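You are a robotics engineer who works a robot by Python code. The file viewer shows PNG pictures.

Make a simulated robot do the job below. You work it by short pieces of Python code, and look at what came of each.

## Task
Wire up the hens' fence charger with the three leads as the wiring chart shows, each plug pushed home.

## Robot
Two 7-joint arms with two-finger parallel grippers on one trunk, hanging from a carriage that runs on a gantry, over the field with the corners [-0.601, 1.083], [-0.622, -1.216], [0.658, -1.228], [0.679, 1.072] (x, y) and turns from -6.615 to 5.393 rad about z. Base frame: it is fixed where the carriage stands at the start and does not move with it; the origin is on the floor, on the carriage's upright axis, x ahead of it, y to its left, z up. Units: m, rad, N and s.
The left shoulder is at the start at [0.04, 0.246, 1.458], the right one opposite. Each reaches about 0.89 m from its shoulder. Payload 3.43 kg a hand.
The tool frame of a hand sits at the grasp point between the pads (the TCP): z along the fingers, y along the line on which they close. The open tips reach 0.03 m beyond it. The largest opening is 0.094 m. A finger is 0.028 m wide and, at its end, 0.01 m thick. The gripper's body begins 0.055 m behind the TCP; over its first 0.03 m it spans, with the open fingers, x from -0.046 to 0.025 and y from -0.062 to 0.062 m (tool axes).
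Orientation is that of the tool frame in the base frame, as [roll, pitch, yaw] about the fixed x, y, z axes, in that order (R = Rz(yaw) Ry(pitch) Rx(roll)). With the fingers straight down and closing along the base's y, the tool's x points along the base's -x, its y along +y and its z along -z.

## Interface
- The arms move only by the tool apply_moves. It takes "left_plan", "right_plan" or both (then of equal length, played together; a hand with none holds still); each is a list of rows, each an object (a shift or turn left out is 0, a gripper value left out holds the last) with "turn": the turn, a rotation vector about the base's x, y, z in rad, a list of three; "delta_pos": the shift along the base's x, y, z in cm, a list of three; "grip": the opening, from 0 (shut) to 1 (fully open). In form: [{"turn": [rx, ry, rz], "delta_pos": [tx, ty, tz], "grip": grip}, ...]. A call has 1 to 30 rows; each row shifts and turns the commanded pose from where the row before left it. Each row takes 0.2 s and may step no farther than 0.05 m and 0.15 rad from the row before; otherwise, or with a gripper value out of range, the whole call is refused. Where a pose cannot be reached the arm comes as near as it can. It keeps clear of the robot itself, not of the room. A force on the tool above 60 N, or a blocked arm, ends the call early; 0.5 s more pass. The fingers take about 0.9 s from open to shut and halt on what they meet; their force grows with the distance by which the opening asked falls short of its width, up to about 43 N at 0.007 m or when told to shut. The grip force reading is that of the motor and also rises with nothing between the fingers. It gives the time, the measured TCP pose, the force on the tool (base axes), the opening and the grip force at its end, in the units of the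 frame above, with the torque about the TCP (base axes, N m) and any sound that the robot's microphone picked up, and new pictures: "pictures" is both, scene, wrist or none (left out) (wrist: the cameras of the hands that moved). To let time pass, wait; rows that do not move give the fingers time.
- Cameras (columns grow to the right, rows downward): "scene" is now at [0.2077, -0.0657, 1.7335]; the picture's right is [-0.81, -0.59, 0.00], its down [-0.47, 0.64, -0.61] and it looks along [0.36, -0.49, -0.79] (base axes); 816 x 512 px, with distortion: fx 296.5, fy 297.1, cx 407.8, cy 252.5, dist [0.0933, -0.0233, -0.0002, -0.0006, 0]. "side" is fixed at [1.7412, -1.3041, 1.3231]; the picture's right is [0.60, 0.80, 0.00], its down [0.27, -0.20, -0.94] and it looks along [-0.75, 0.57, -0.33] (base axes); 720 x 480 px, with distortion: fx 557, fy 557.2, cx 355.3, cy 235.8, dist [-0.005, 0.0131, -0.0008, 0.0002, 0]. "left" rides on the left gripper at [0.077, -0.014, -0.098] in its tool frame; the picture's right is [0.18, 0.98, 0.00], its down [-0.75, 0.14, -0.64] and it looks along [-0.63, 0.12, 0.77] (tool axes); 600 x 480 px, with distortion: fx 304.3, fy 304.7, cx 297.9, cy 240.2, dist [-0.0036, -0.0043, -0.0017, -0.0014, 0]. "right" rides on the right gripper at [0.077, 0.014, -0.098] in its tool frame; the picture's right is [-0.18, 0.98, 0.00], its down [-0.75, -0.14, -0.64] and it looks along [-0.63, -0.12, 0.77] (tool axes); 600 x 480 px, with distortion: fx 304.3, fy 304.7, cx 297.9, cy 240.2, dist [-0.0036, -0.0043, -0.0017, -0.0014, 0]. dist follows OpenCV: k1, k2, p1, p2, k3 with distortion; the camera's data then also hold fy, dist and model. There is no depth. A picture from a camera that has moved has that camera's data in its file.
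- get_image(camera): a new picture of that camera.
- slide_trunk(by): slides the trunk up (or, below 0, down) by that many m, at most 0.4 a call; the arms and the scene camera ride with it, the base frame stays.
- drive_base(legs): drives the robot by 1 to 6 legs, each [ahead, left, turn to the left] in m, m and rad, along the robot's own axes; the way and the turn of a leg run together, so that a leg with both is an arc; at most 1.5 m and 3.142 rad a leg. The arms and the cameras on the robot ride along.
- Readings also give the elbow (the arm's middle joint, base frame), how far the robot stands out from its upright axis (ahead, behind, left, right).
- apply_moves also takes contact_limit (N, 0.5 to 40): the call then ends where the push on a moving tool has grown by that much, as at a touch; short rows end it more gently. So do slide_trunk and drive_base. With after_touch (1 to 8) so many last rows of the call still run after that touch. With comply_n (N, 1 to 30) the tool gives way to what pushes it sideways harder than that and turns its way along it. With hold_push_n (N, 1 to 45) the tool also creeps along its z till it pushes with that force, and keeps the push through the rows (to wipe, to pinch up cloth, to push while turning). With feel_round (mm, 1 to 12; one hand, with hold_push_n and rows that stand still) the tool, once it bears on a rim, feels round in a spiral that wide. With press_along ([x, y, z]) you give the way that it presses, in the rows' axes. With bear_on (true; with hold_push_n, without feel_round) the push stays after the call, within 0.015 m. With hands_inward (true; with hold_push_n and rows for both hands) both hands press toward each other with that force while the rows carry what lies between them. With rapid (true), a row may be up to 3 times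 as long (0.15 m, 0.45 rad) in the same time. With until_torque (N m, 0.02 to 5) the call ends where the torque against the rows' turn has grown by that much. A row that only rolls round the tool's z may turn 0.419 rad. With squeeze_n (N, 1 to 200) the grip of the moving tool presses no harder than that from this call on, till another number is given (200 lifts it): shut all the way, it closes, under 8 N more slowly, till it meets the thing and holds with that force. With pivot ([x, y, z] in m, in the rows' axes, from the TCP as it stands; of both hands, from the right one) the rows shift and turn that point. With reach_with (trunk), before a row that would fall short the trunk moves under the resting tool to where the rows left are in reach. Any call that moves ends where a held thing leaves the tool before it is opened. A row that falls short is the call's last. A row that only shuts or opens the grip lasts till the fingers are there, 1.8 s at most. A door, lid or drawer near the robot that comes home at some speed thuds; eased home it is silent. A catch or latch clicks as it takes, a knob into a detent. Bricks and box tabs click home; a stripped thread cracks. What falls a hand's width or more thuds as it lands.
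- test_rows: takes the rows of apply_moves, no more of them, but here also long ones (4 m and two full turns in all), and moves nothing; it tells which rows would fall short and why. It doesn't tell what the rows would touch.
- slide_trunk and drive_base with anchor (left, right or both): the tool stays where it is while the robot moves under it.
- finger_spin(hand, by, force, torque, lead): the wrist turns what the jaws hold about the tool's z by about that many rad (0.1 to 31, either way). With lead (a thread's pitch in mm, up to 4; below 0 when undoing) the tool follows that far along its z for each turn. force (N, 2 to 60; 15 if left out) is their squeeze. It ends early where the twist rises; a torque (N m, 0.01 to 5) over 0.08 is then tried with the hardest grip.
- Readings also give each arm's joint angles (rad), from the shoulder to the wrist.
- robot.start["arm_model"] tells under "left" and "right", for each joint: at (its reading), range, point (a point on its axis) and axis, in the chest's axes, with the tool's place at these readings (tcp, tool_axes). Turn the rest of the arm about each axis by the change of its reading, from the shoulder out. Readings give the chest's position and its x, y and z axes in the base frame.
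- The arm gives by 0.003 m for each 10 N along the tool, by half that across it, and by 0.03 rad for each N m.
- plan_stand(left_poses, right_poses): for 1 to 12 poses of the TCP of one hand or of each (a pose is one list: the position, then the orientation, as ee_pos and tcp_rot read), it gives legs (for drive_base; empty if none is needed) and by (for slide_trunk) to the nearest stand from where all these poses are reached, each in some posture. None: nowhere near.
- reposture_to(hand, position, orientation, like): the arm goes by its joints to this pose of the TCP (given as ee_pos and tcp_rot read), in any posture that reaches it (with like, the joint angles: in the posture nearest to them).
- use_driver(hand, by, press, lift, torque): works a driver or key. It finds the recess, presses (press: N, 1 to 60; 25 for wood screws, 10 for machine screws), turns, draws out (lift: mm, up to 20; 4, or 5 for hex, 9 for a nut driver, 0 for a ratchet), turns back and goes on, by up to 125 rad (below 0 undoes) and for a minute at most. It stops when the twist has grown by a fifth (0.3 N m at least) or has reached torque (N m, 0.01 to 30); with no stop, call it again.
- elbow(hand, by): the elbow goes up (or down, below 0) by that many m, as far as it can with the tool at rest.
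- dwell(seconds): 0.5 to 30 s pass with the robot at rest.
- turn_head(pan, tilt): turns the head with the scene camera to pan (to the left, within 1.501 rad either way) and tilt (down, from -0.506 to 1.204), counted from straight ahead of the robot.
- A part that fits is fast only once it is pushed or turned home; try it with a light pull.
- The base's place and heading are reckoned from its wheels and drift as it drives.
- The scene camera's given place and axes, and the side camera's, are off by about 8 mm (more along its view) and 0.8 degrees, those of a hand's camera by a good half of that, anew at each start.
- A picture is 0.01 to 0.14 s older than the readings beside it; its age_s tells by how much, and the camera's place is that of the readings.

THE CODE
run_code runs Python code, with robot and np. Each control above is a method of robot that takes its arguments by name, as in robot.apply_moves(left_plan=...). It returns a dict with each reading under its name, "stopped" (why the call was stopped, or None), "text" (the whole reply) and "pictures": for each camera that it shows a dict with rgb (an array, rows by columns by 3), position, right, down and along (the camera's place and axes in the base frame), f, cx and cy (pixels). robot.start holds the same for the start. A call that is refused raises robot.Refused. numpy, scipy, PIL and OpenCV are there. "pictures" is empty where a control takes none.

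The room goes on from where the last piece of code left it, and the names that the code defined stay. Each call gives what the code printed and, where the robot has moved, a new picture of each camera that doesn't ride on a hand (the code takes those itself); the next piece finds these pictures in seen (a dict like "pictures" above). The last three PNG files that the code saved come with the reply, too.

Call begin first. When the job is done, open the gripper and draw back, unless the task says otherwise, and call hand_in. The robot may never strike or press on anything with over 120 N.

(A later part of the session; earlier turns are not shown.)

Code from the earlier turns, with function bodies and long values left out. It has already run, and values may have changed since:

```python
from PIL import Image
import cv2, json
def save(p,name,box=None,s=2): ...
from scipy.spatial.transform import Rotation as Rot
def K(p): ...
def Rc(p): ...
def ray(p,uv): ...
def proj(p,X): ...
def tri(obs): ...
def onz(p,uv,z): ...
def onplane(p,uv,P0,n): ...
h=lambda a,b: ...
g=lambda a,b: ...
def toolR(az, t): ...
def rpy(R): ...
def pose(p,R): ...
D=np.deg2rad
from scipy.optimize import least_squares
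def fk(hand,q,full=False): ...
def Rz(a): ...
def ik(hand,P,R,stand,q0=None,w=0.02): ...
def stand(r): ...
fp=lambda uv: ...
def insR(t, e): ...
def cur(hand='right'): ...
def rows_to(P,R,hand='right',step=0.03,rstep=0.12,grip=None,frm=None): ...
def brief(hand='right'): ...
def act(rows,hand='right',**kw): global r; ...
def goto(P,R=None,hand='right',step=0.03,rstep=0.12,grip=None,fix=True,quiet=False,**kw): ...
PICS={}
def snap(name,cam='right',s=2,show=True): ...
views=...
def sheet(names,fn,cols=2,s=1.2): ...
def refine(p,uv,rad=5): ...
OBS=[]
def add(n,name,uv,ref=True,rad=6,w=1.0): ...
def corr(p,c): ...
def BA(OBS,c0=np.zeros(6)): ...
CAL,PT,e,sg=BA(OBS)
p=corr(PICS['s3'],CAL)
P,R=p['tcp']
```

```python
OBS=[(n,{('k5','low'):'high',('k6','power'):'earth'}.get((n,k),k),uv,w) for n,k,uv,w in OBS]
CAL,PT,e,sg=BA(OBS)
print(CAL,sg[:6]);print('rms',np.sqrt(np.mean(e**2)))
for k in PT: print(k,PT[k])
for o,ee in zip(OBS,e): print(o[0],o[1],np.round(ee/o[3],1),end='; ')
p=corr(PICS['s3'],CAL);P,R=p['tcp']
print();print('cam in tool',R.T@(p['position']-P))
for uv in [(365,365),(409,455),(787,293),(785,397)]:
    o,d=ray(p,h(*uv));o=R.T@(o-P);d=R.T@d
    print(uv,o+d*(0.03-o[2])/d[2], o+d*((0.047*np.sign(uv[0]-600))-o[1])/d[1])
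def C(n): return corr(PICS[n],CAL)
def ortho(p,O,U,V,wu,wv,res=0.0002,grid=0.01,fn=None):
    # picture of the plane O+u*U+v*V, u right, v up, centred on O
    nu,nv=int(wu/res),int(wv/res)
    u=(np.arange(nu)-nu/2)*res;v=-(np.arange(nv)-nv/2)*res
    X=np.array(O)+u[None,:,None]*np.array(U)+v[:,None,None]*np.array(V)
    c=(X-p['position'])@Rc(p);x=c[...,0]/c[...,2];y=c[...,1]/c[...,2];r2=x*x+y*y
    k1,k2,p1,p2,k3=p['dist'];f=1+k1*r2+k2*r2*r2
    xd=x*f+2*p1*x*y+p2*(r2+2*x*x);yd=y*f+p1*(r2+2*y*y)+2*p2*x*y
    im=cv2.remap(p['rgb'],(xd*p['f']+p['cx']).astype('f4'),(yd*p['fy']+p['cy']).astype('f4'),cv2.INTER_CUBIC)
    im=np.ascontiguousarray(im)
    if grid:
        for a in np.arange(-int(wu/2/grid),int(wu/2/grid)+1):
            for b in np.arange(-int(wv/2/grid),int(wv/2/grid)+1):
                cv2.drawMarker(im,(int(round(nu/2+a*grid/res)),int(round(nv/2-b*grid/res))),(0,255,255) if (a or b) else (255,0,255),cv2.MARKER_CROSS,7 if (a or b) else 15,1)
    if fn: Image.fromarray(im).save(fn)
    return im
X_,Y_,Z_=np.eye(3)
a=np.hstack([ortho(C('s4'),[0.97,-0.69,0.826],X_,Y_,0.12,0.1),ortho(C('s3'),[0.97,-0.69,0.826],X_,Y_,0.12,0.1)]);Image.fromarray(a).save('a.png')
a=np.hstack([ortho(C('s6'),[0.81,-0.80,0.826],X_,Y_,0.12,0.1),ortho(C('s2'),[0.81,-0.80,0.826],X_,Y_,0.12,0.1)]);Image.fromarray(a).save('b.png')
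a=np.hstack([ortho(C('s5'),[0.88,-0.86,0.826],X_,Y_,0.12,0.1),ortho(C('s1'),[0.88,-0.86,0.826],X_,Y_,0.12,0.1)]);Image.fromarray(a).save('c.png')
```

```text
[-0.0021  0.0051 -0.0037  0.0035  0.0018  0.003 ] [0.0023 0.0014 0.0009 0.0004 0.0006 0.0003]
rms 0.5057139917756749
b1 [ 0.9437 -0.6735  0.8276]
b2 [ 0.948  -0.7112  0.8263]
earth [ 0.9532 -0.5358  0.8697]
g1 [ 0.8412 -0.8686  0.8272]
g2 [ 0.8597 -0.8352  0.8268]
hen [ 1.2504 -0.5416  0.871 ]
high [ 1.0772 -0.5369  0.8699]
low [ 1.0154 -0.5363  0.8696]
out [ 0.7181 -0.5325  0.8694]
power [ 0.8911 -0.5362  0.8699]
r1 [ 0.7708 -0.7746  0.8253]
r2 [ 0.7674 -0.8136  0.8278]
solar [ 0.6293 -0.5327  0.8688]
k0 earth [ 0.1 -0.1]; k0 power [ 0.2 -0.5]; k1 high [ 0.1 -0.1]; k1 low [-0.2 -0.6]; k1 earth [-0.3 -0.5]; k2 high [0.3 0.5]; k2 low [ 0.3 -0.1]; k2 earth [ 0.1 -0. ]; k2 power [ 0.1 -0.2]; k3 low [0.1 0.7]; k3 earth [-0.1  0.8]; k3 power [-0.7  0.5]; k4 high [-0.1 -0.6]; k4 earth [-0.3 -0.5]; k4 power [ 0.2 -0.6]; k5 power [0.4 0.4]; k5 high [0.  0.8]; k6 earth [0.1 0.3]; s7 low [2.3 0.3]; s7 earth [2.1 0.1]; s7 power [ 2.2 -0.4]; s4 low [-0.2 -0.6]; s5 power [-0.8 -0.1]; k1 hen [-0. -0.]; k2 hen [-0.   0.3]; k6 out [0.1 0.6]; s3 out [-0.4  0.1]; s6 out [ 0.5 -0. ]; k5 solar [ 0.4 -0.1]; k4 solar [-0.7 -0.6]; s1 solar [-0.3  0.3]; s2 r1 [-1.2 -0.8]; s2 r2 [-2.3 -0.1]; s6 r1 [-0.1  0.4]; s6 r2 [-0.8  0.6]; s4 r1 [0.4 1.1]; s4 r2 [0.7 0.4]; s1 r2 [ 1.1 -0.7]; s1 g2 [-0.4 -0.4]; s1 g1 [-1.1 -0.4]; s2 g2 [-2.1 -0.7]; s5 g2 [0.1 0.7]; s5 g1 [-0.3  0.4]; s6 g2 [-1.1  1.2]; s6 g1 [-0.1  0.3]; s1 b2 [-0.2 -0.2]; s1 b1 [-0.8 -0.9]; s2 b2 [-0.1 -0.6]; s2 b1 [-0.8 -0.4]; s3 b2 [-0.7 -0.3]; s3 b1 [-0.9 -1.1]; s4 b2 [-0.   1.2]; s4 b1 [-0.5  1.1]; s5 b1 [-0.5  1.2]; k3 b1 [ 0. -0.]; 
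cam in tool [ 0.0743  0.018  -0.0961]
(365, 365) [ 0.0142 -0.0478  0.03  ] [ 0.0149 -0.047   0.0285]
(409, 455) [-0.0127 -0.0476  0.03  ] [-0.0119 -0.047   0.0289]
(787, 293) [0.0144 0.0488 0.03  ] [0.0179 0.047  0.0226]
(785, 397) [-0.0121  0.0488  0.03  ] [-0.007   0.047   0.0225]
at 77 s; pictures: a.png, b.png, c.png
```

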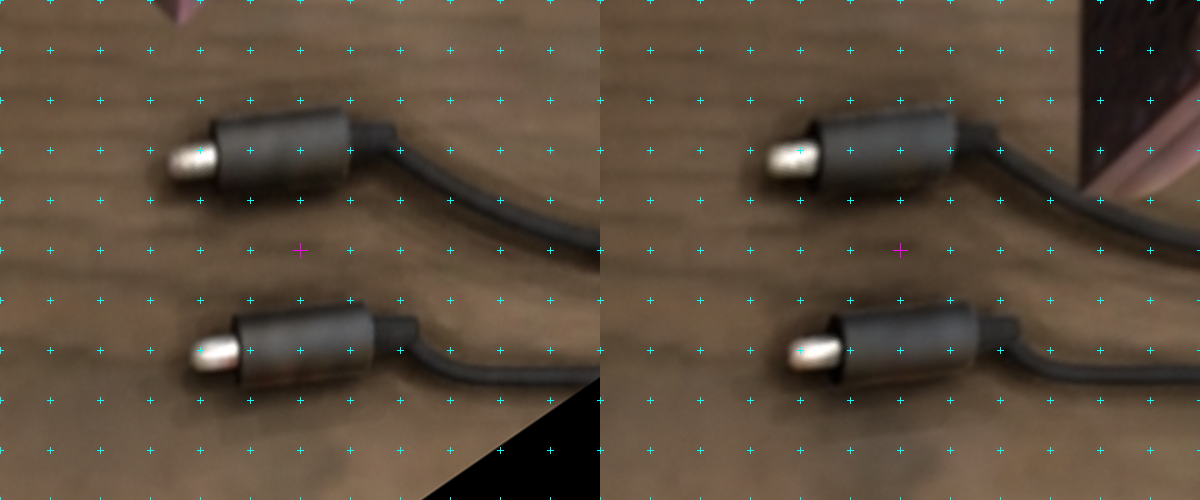

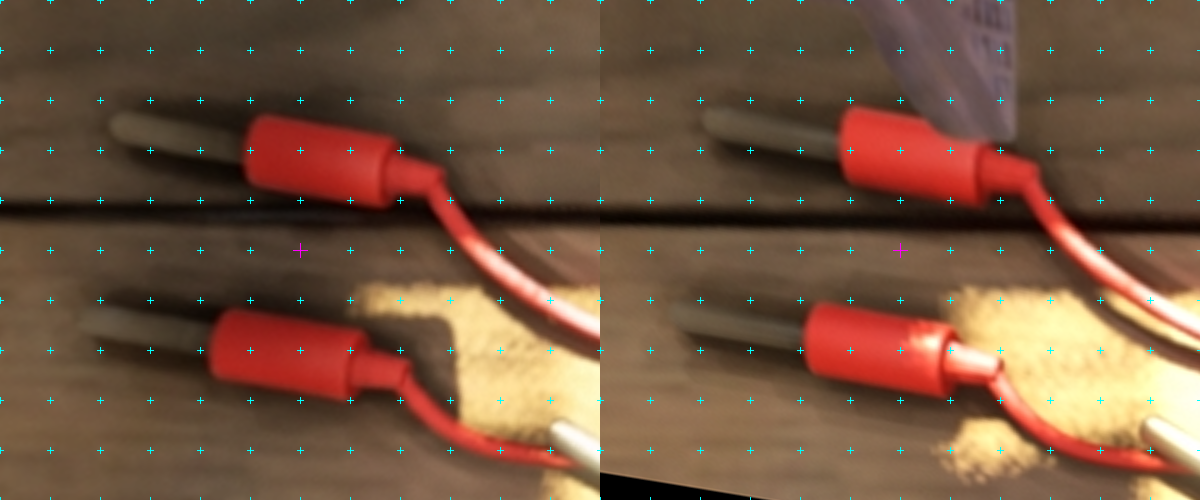

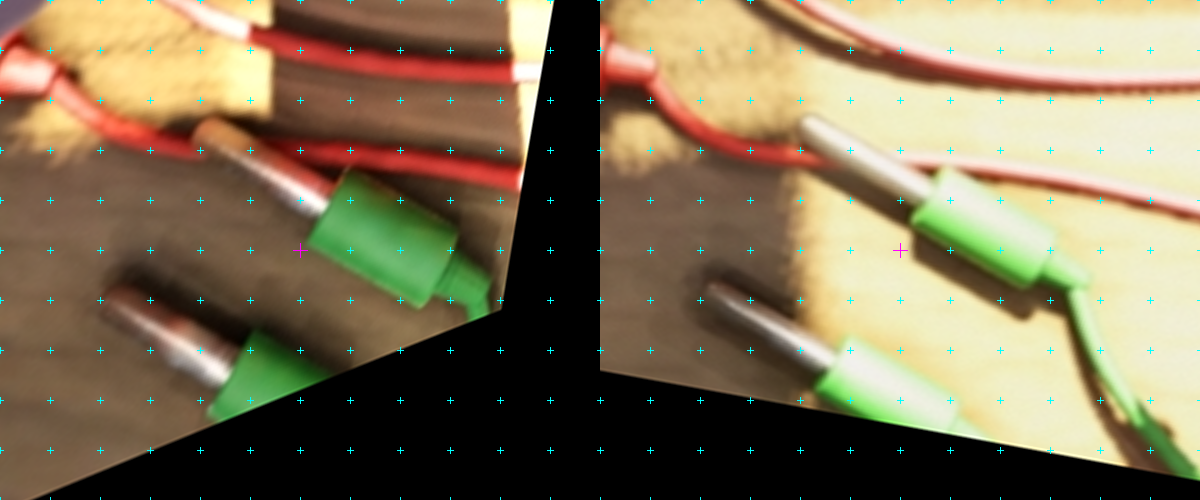

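```python
TL=D(22); TZ=0.8195
def graspP(front,az,zT,back=0.0160,t=TL):
    d=np.array([np.cos(az),np.sin(az),0]);R=toolR(az,t)
    T=np.array([front[0],front[1],zT])-back*d
    return T-0.03*R[:,2],R
def safe_goto(P,R,**kw):
    tr=robot.test_rows(right_plan=rows_to(P,R,step=0.049,rstep=0.149)[:30])['text']
    if 'would fall short' in tr: print('NOT RUN',tr); return False
    return goto(P,R,**kw)
P,R=graspP([0.9536,-0.6712],D(186.3),TZ+0.006)
print(P)
ok=safe_goto([0.90,-0.70,0.94],toolR(D(120),D(15)),grip=0.3)
if ok: ok=safe_goto(P+[0,0,0.05],R)
snap('p1')
```

```text
[ 0.9807 -0.6682  0.8533]
t 79.5 P [0.9001, -0.6995, 0.9413] rot [3.141, 0.267, -1.043] F [0.6, 0.2, 0.2] w 0.0281 gf 0.0 q [0.597, 0.038, 1.497, 1.606, -0.983, -1.995, -1.03] elb [0.5998, -0.8178, 1.081] cz 1.3582 ["right joints allow a turn about the tool's z of: [0.524, -1.92]"]
   err 0.0014 0.007
t 82.7 P [0.982, -0.6684, 0.9045] rot [-3.141, 0.385, 0.111] F [-0.1, 0.4, 0.4] w 0.0281 gf 0.1 q [0.618, 0.667, 1.107, 0.506, -0.887, -1.808, -1.929] elb [0.7888, -0.8549, 1.1628] cz 1.3585 ["right joints allow a turn about the tool's z of: [1.92, -1.222]"]
   err 0.0018 0.001
at 83 s; pictures: scene, side, p1.png
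```

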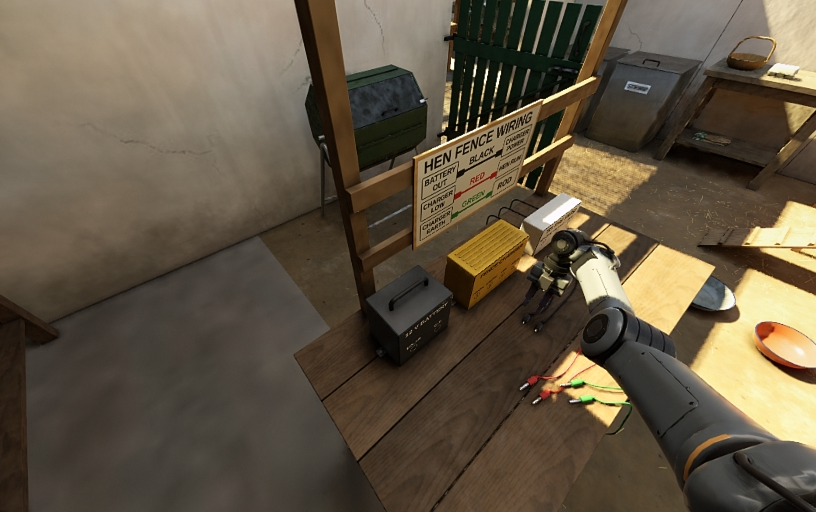

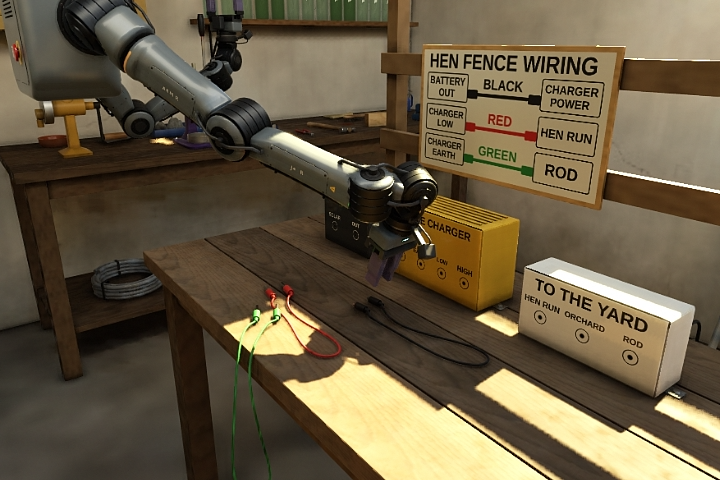

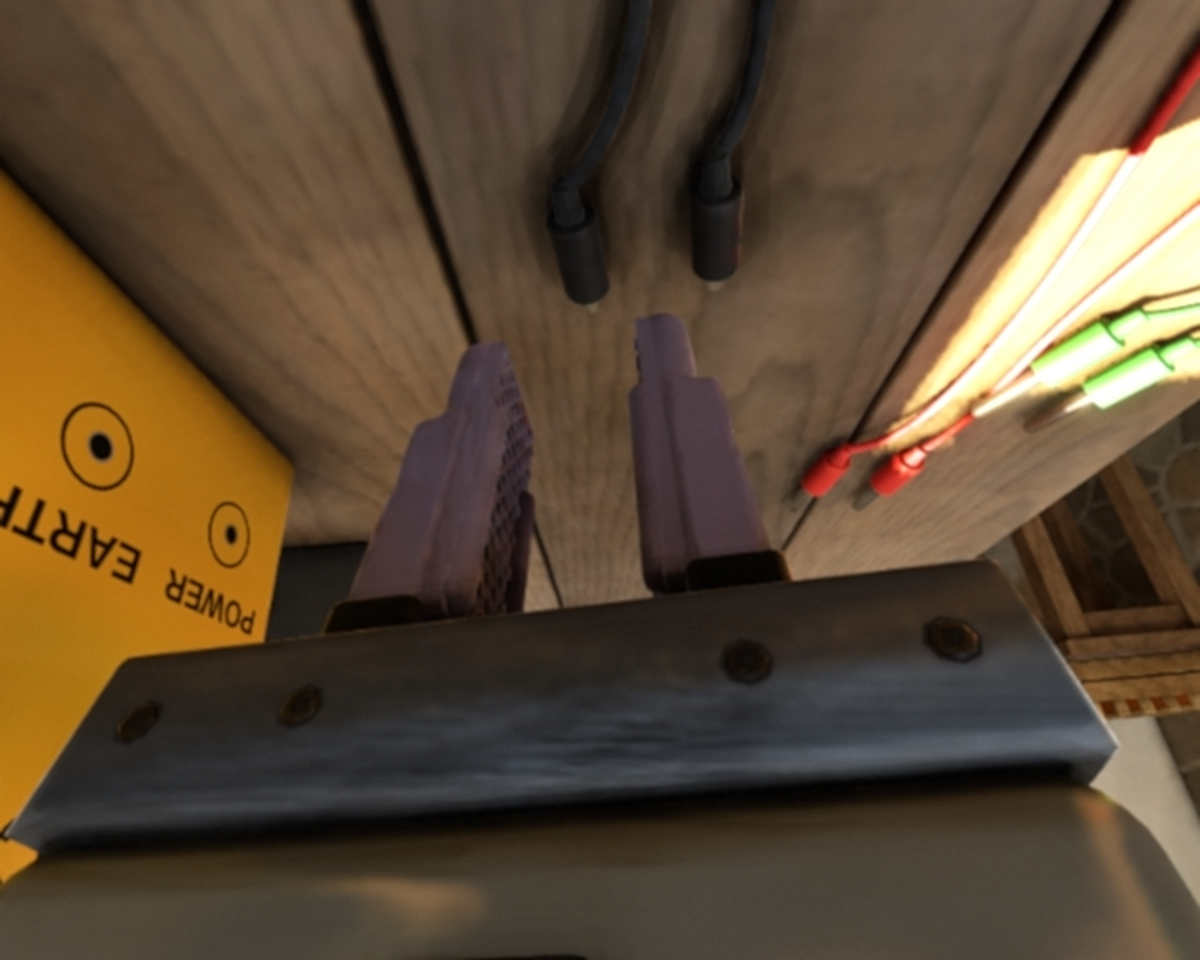

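```python
def insP(S,e=D(90),gap=0.0,t=TL,back=0.016,dz=-0.001):
    R=insR(t,e);up=Rot.from_rotvec([0,-(np.pi/2-e),0]).as_matrix()@Z_
    T=np.array(S)-(gap+back)*Y_+dz*up
    return T-0.03*R[:,2],R
tg=dict(b1=graspP([0.9536,-0.6712],D(186.3),0.8255),r2=graspP([0.794,-0.817],D(171),0.8255),g1=graspP([0.868,-0.883],D(150),0.8255),
  out=insP(PT['out']),power=insP(PT['power']),low=insP(PT['low']),hen=insP(PT['hen'],D(40)))
for y,cz in ((-1.043,1.29),(-0.95,1.30),(-0.95,1.35),(-0.88,1.33)):
    print(y,cz)
    for n,(P,R) in tg.items():
        q,ep,er,pts=ik('right',P,R,(0.31,y,D(89.2),cz),[0.4,0.3,1.1,1.3,-0.5,-1.6,-1.3]); print('  ',n,np.round(q,2),round(ep,3),round(er,3),pts[3])
```

```text
-1.043 1.29
   b1 [ 0.63  0.6   1.2   0.65 -0.91 -1.94 -1.93] 0.0 0.0 [ 0.7733 -0.8452  1.083 ]
   r2 [ 0.13 -0.19  1.21  1.97 -0.   -2.   -2.61] 0.02 0.167 [ 0.5206 -0.9505  0.9564]
   g1 [ 0.21 -0.06  1.51  1.87 -0.   -2.   -2.54] 0.019 0.151 [ 0.5686 -0.9336  0.9579]
   out [ 0.17 -0.01  0.31  1.85  0.71 -1.66 -1.02] 0.0 0.0 [ 0.5628 -0.9212  0.9607]
   power [ 0.47  0.07  1.    1.52 -0.46 -1.64 -0.55] 0.0 0.0 [ 0.6095 -0.8396  0.9983]
   low [ 0.57  0.48  1.03  0.98 -0.78 -1.46 -0.33] 0.0 0.0 [ 0.7383 -0.8391  1.056 ]
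   hen [ 0.77  0.83  0.24  0.18 -0.   -0.32 -0.82] 0.009 0.01 [ 0.8137 -0.8322  1.1509]
-0.95 1.3
   b1 [ 0.33  0.41  1.11  1.16 -0.   -2.   -2.81] 0.009 0.035 [ 0.7182 -0.8055  1.0207]
   r2 [ 0.08 -0.26  1.41  2.04 -0.   -2.   -2.82] 0.02 0.172 [ 0.5011 -0.881   0.9659]
   g1 [ 0.16 -0.05  1.7   1.88 -0.   -2.   -2.74] 0.021 0.167 [ 0.5705 -0.8651  0.9635]
   out [-0.06 -0.06  0.35  2.09  0.86 -1.7  -1.21] 0.0 0.0 [ 0.5465 -0.9028  0.9601]
   power [ 0.3   0.02  0.9   1.75  0.53 -1.74 -1.44] 0.0 0.0 [ 0.5896 -0.7969  0.9821]
   low [ 0.51  0.28  1.26  1.35 -0.38 -1.66 -0.91] 0.0 0.0 [ 0.6805 -0.7532  1.0266]
   hen [ 0.23  0.74  0.68  0.76 -0.11 -0.52 -0.81] 0.0 0.0 [ 0.8011 -0.8386  1.0754]
-0.95 1.35
   b1 [ 0.41  0.49  1.36  0.86 -0.83 -1.92 -2.16] 0.0 0.0 [ 0.744  -0.7969  1.091 ]
   r2 [ 0.09 -0.2   1.43  1.88 -0.   -2.   -2.83] 0.008 0.061 [ 0.5202 -0.8791  1.0135]
   g1 [ 0.14 -0.    1.72  1.71 -0.   -2.   -2.75] 0.007 0.051 [ 0.5876 -0.8698  1.014 ]
   out [ 0.1  -0.35  0.94  1.98 -0.79 -1.53 -0.2 ] 0.0 0.0 [ 0.4656 -0.8599  1.0266]
   power [ 0.39 -0.05  1.27  1.63 -0.66 -1.6  -0.62] 0.0 0.0 [ 0.5731 -0.7755  1.0394]
   low [ 0.43  0.34  1.28  1.17 -0.74 -1.49 -0.58] 0.0 0.0 [ 0.7007 -0.7792  1.0725]
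   hen [ 0.39  0.76  0.64  0.43 -0.06 -0.31 -0.92] 0.0 0.0 [ 0.8063 -0.8055  1.1455]
-0.88 1.33
   b1 [ 0.21  0.36  1.23  1.23 -0.01 -2.   -2.92] 0.005 0.02 [ 0.7048 -0.7709  1.0325]
   r2 [ 0.06 -0.24  1.58  1.98 -0.   -2.   -2.99] 0.014 0.118 [ 0.5065 -0.8235  0.9941]
   g1 [ 0.1   0.01  1.85  1.76 -0.   -2.   -2.89] 0.015 0.113 [ 0.5894 -0.8201  0.9922]
   out [ 0.08 -0.39  1.15  2.12 -1.46 -1.46  0.28] 0.011 0.095 [ 0.4544 -0.8028  1.0081]
   power [ 0.25 -0.07  1.08  1.83  0.55 -1.74 -1.63] 0.0 0.0 [ 0.5622 -0.7447  1.0045]
   low [ 0.44  0.21  1.36  1.45 -0.05 -1.67 -1.32] 0.0 0.0 [ 0.6607 -0.7016  1.0388]
   hen [ 0.07  0.66  0.9   0.85 -0.18 -0.48 -0.88] 0.0 0.0 [ 0.785  -0.809   1.0801]
at 83 s; pictures: none, as the robot has not moved
```

```python
r=robot.drive_base(legs=[[0.09,0,0]],anchor='right'); brief(); print(r['robot x, y, heading'])
P,R=graspP([0.9536,-0.6712],D(186.3),TZ+0.006)
safe_goto(P+[0,0,0.025],R)
snap('p2')
def chk(n,names,rad=6):
    p=C(n)
    for k in names:
        uv=proj(p,PT[k])[0]
        if not(8<uv[0]<592 and 8<uv[1]<472): print(k,'out of view');continue
        u=refine(PICS[n],uv,rad);X=onplane(p,u,PT[k],Y_);print(k,np.round(uv,1),np.round(u,1),'shift',X-PT[k])
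chk('p1',['earth','power']);chk('p2',['earth','power'])
a=np.hstack([ortho(C('p1'),[0.97,-0.69,0.8265],X_,Y_,0.12,0.1),ortho(C('p2'),[0.97,-0.69,0.8265],X_,Y_,0.12,0.1)]);Image.fromarray(a).save('a.png')
```

```text
t 84.3 P [0.9822, -0.6681, 0.903] rot [3.14, 0.385, 0.111] F [-0.2, -0.7, 0.4] w 0.0281 gf 0.2 q [0.567, 0.585, 1.349, 0.688, -1.072, -1.997, -1.869] elb [0.7695, -0.8161, 1.1385] cz 1.357 ['cut short: leg 1']
[0.3077, -1.0007, 1.553]
t 86.1 P [0.9801, -0.6675, 0.8785] rot [3.14, 0.385, 0.111] F [-0.7, 0.2, 0.5] w 0.0281 gf 0.1 q [0.515, 0.62, 1.257, 0.602, -1.014, -1.857, -1.895] elb [0.7781, -0.8341, 1.1351] cz 1.357 ["right joints allow a turn about the tool's z of: [1.92, -1.396]"]
   err 0.0009 0.002
earth [ 50.7 221.7] [ 49.9 223. ] shift [0.0002 0.     0.0009]
power [116.8 266.5] [115.1 266.9] shift [0.0017 0.     0.0011]
earth [ 29.4 264.1] [ 30.4 263.2] shift [-0.0004  0.     -0.0006]
power [105.5 300.8] [104.7 299.8] shift [ 0.0011  0.     -0.0004]
at 86 s; pictures: scene, side, p2.png, a.png
```

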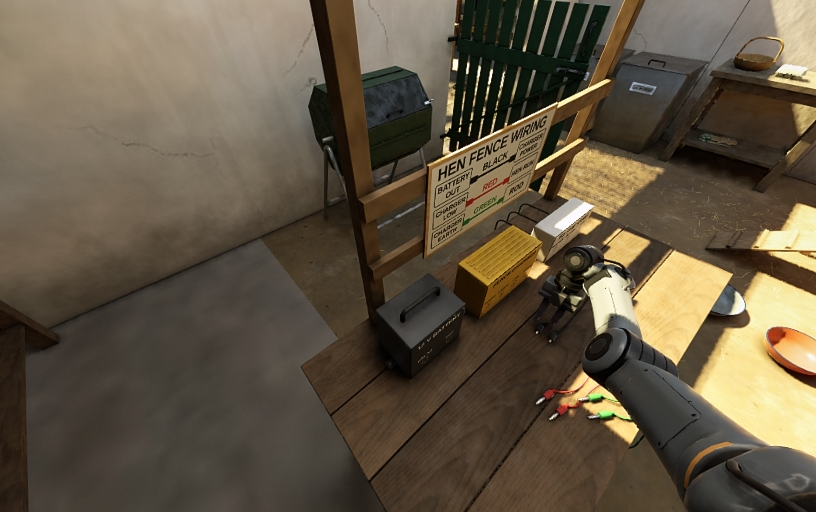

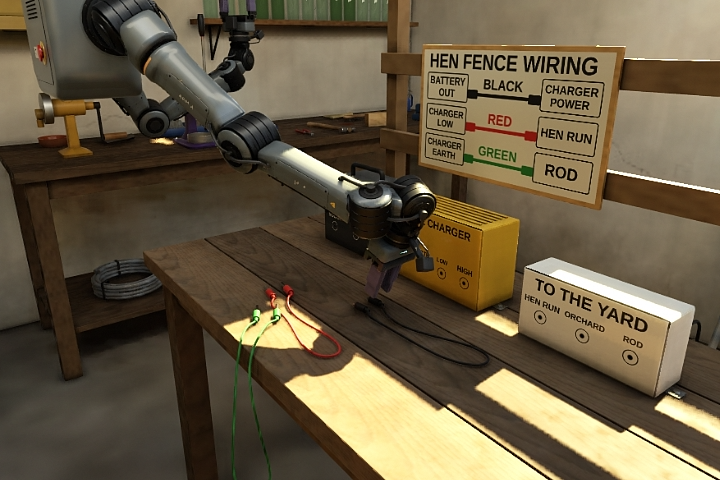

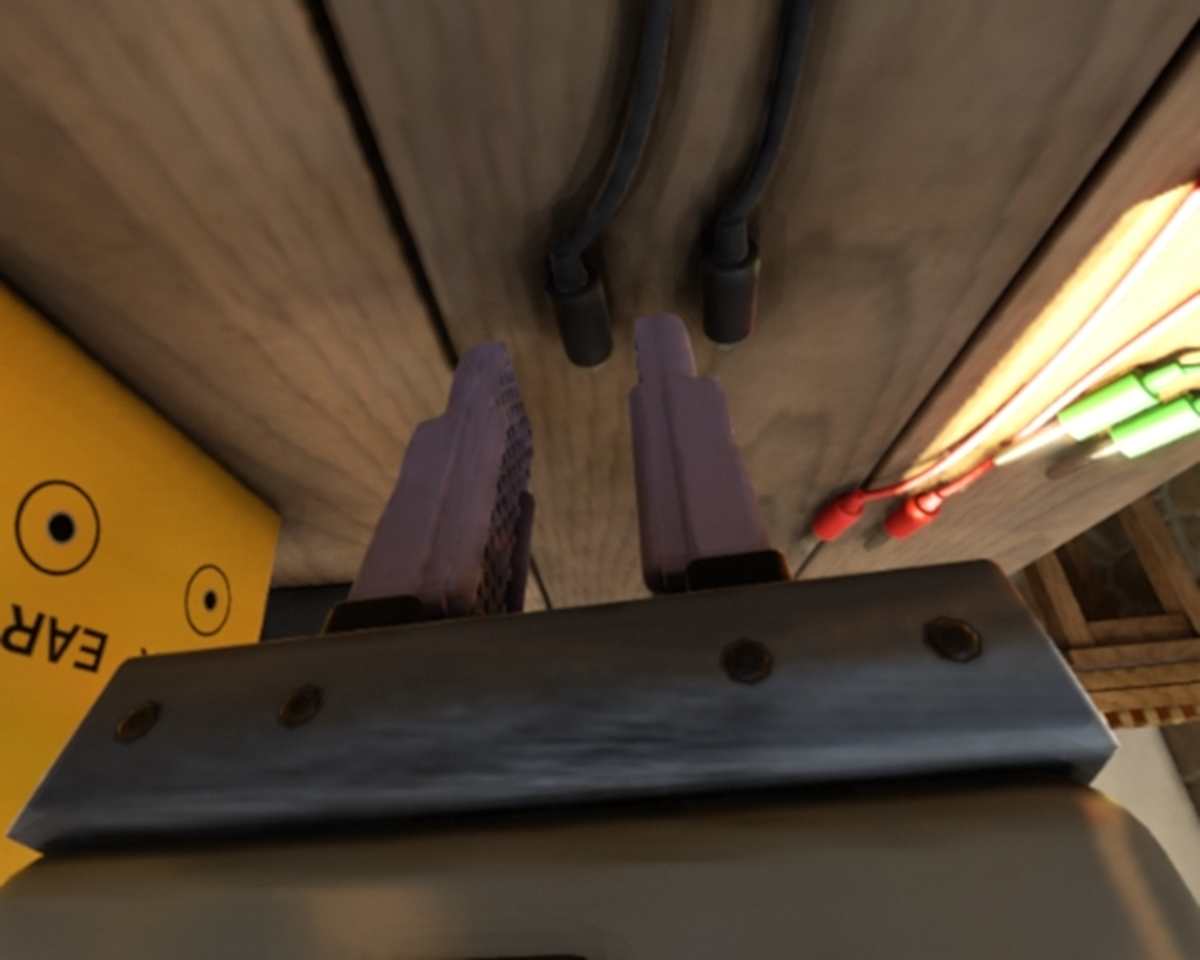

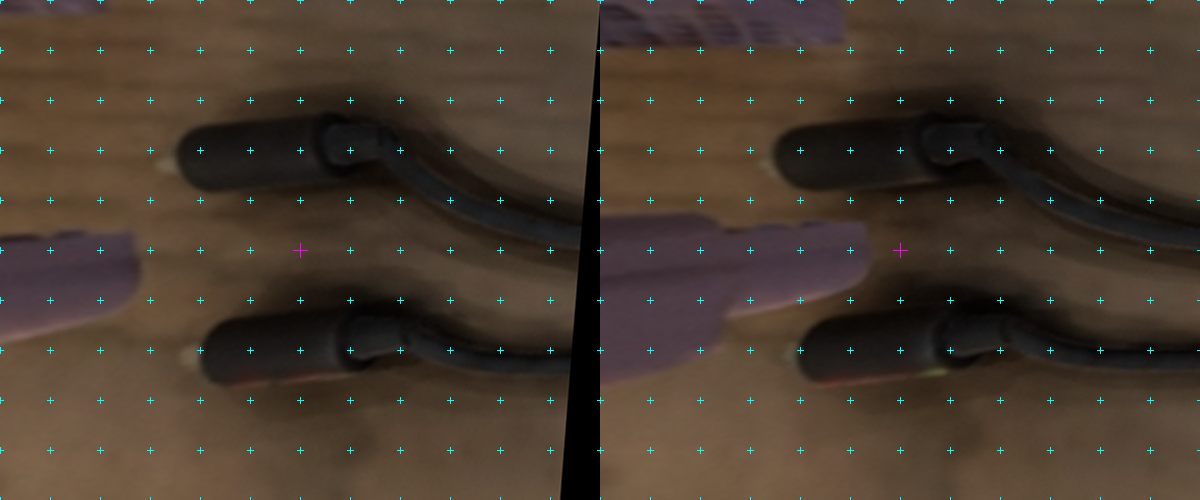

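```python
r=robot.slide_trunk(by=-0.03,anchor='right'); brief()
safe_goto(P+[0,0,0.008],R)
snap('p3',show=False)
act([{'delta_pos':[0,0,-0.1]}]*13,contact_limit=3); brief()
snap('p4')
```

```text
t 89.0 P [0.9808, -0.6671, 0.8807] rot [-3.134, 0.379, 0.113] F [0.0, 0.8, 0.6] w 0.0281 gf 0.0 q [0.597, 0.665, 1.389, 0.525, -1.312, -2.012, -1.637] elb [0.792, -0.8213, 1.129] cz 1.3282 []
t 90.3 P [0.9818, -0.6668, 0.8619] rot [3.141, 0.385, 0.109] F [0.1, -0.7, -0.5] w 0.0281 gf 0.1 q [0.546, 0.688, 1.262, 0.487, -1.192, -1.855, -1.721] elb [0.7947, -0.8304, 1.1249] cz 1.3282 ["right joints allow a turn about the tool's z of: [1.571, -1.396]"]
   err 0.0019 0.001
t 92.8 P [0.9823, -0.6677, 0.853] rot [3.141, 0.385, 0.109] F [0.8, 0.6, -0.1] w 0.0281 gf 0.4 q [0.529, 0.695, 1.213, 0.471, -1.134, -1.796, -1.765] elb [0.7987, -0.8367, 1.1244] cz 1.3281 ["right joints allow a turn about the tool's z of: [1.745, -1.222]", "stopped in row 10 (right hand): the force on the tool changed by as much as was asked; the commanded pose now lies on the row's line, as far along as the tool got"]
at 93 s; pictures: scene, side, p4.png
```

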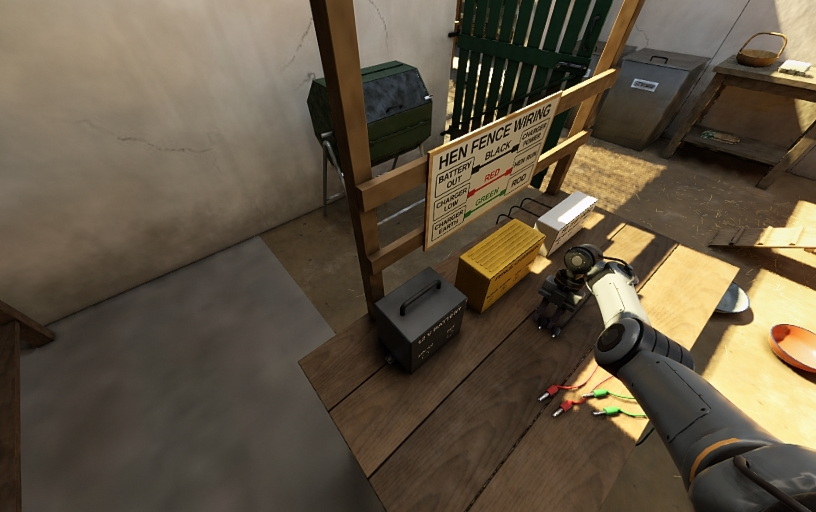

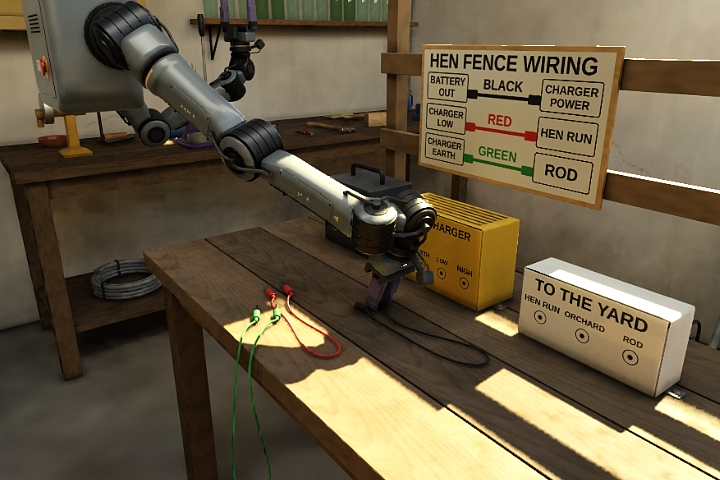

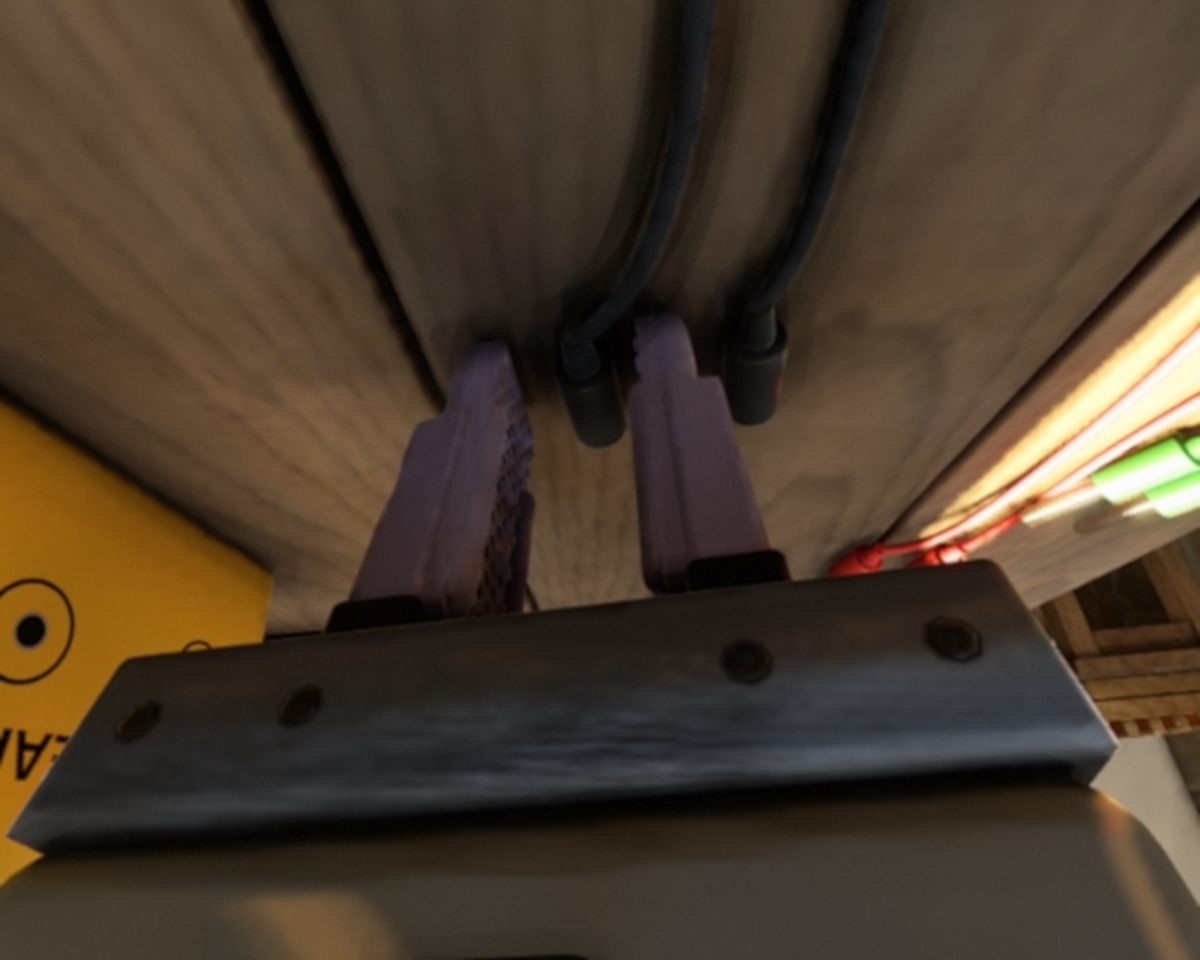

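```python
act([{'delta_pos':[-0.13,-0.05,0.03]},{}]); brief()
act([{'grip':0.0}],squeeze_n=12); brief()
act([{'grip':0.0},{},{}],squeeze_n=200); brief()
G0=cur(); snap('g0',show=False)
act([{'delta_pos':[0,0,0.5]}]*4); brief()
snap('g1')
save(PICS['g0'],'a.png',box=(220,120,380,280),s=6)
```

```text
t 93.4 P [0.981, -0.669, 0.8531] rot [3.141, 0.384, 0.111] F [-0.1, -0.4, 0.0] w 0.0281 gf 0.1 q [0.529, 0.689, 1.225, 0.476, -1.152, -1.806, -1.751] elb [0.7973, -0.8344, 1.1247] cz 1.3282 ["right joints allow a turn about the tool's z of: [1.745, -1.396]"]
t 94.9 P [0.9805, -0.6665, 0.8529] rot [-3.14, 0.384, 0.113] F [-0.3, -0.1, 0.2] w 0.0135 gf 11.2 q [0.529, 0.689, 1.229, 0.478, -1.157, -1.81, -1.747] elb [0.7954, -0.8335, 1.1198] cz 1.3282 ["right joints allow a turn about the tool's z of: [1.745, -1.396]"]
t 95.8 P [0.9805, -0.6665, 0.8529] rot [-3.14, 0.384, 0.113] F [0.9, 1.2, 0.7] w 0.0124 gf 40.8 q [0.529, 0.689, 1.229, 0.478, -1.157, -1.81, -1.747] elb [0.7945, -0.8362, 1.1245] cz 1.3282 ["right joints allow a turn about the tool's z of: [1.745, -1.396]"]
t 97.1 P [0.9813, -0.667, 0.873] rot [-3.14, 0.384, 0.113] F [-1.3, 0.2, -0.4] w 0.0124 gf 40.4 q [0.576, 0.682, 1.328, 0.494, -1.272, -1.939, -1.656] elb [0.7955, -0.8248, 1.1305] cz 1.3282 ["right joints allow a turn about the tool's z of: [1.571, -1.396]"]
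at 97 s; pictures: scene, side, g1.png, a.png
```

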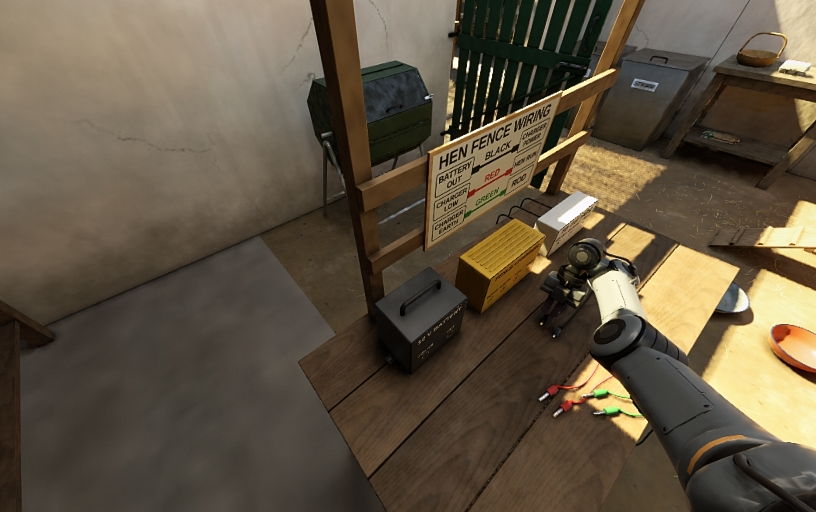

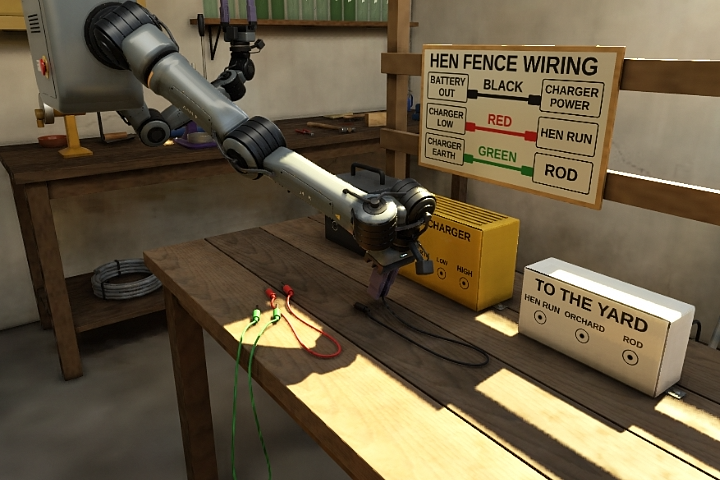

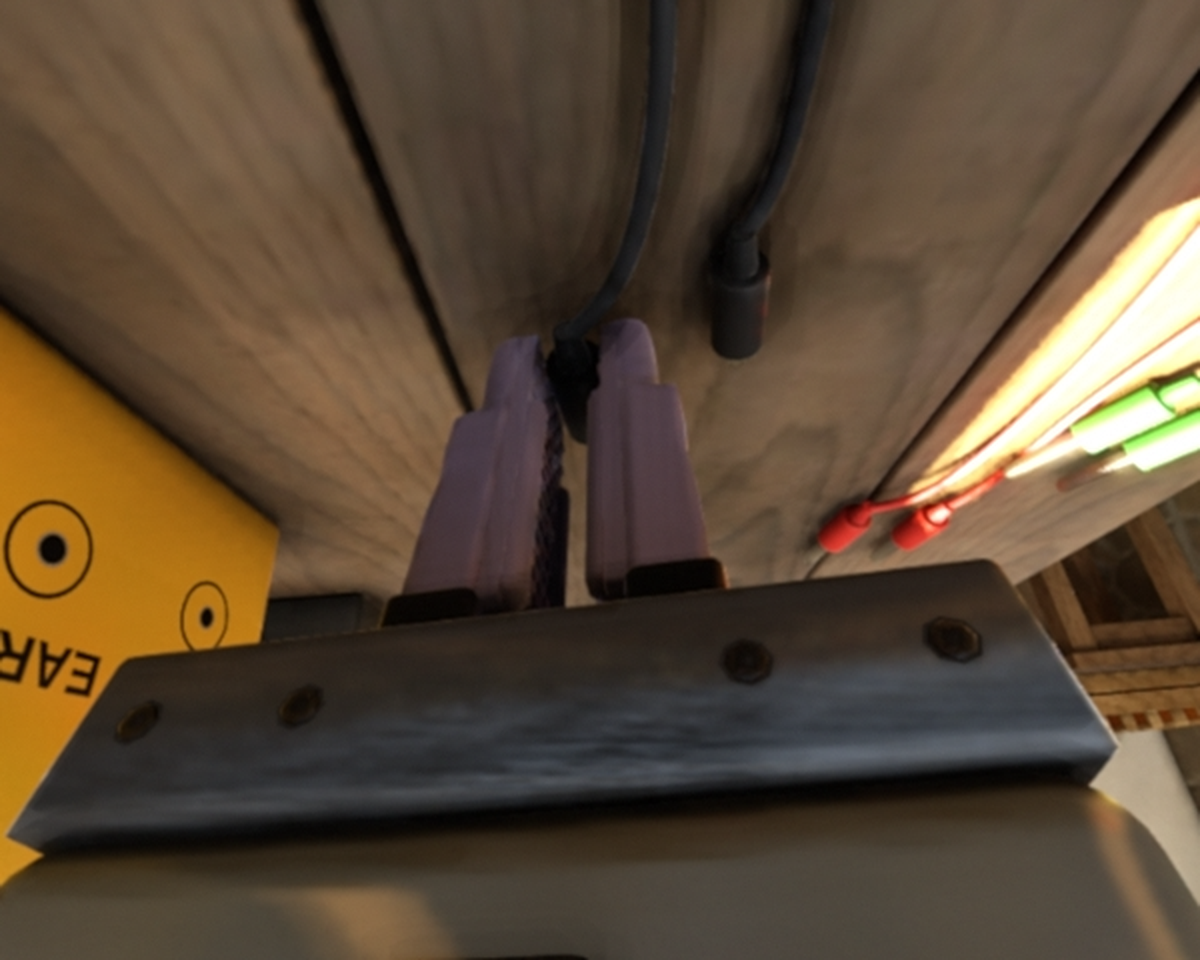

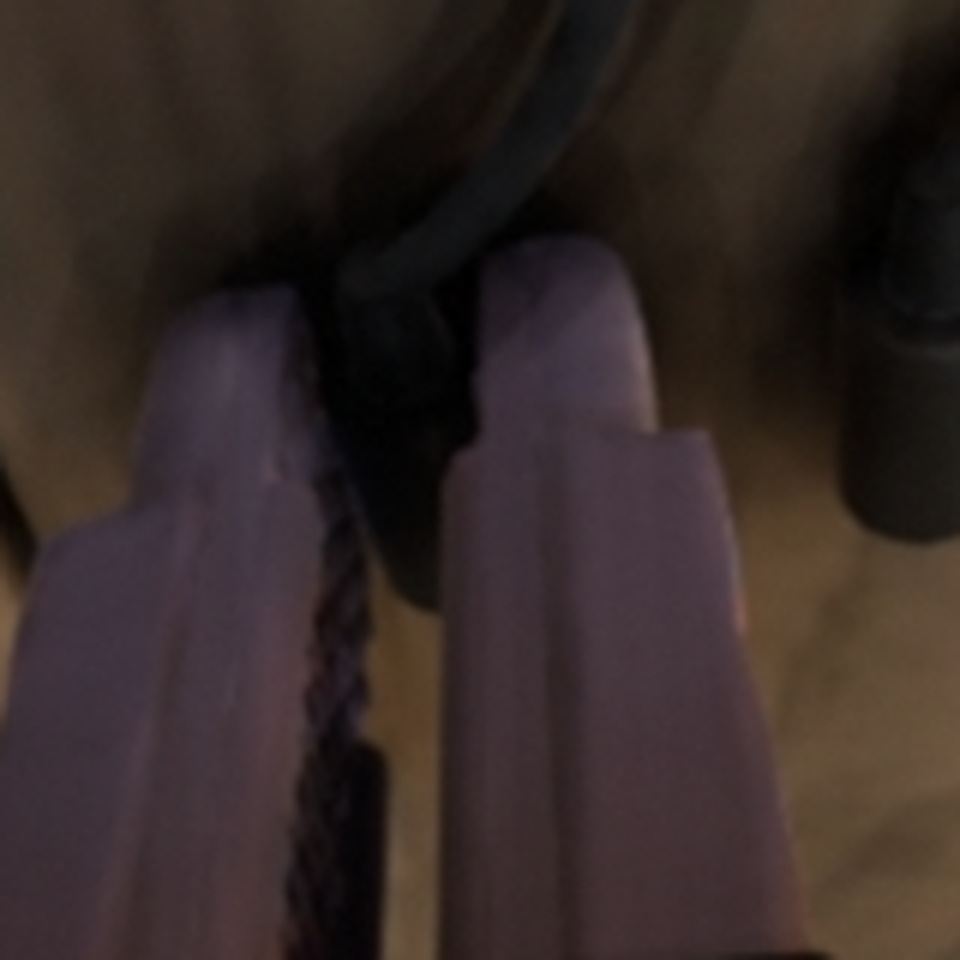

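```python
def goto(P,R=None,hand='right',step=0.03,rstep=0.12,grip=None,quiet=False,**kw):
    if R is None: R=cur(hand)[1]
    act(rows_to(P,R,hand,step,rstep,grip),hand,**kw)
    p,Rm=cur(hand);e=np.linalg.norm(p-P);er=np.linalg.norm(Rot.from_matrix(R@Rm.T).as_rotvec())
    if not quiet or r['stopped'] or e>0.004: brief(hand);print('   err',round(e,4),round(er,3))
    return (not r['stopped']) and e<0.006 and er<0.05
Rg=toolR(D(186.3),TL)
FT=Rg.T@(np.array([0.9536,-0.6712,0.8265])-[0.9808,-0.6680,0.8530]);FT[1]=0
AX=Rg.T@np.array([np.cos(D(186.3)),np.sin(D(186.3)),0]);print(FT,AX)
def atP(S,R,gap): return np.array(S)-gap*Y_-R@FT
Ri=insR(TL,D(90))
ok=safe_goto([0.96,-0.655,0.90],toolR(D(150),D(22)),step=0.015)
if ok: ok=safe_goto(atP(PT['power'],Ri,0.035)+[0,0,0.03],Ri,step=0.015)
snap('i1'); chk('i1',['power','earth'])
```

```text
[-0.0155  0.      0.0348] [-0.9272  0.      0.3746]
t 99.8 P [0.9589, -0.6555, 0.899] rot [3.139, 0.385, -0.524] F [-0.8, 0.7, 0.2] w 0.0124 gf 40.4 q [0.485, 0.281, 1.26, 1.292, -0.215, -1.974, -2.053] elb [0.6767, -0.8081, 1.0529] cz 1.3289 ["right joints allow a turn about the tool's z of: [1.571, -1.222]"]
   err 0.0016 0.003
t 102.1 P [0.8924, -0.5978, 0.9275] rot [3.134, 0.388, -1.575] F [-0.3, 0.1, -0.5] w 0.0124 gf 40.2 q [0.353, -0.009, 0.986, 1.731, 0.209, -1.717, -1.204] elb [0.5797, -0.8312, 1.0157] cz 1.3289 ["right joints allow a turn about the tool's z of: [4.887, -2.793]"]
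   err 0.0019 0.008
power [302.6 199.7] [307.4 204.6] shift [-0.0028  0.      0.0046]
earth [214.4 214.1] [213.7 215.2] shift [0.0004 0.     0.0008]
at 102 s; pictures: scene, side, i1.png
```

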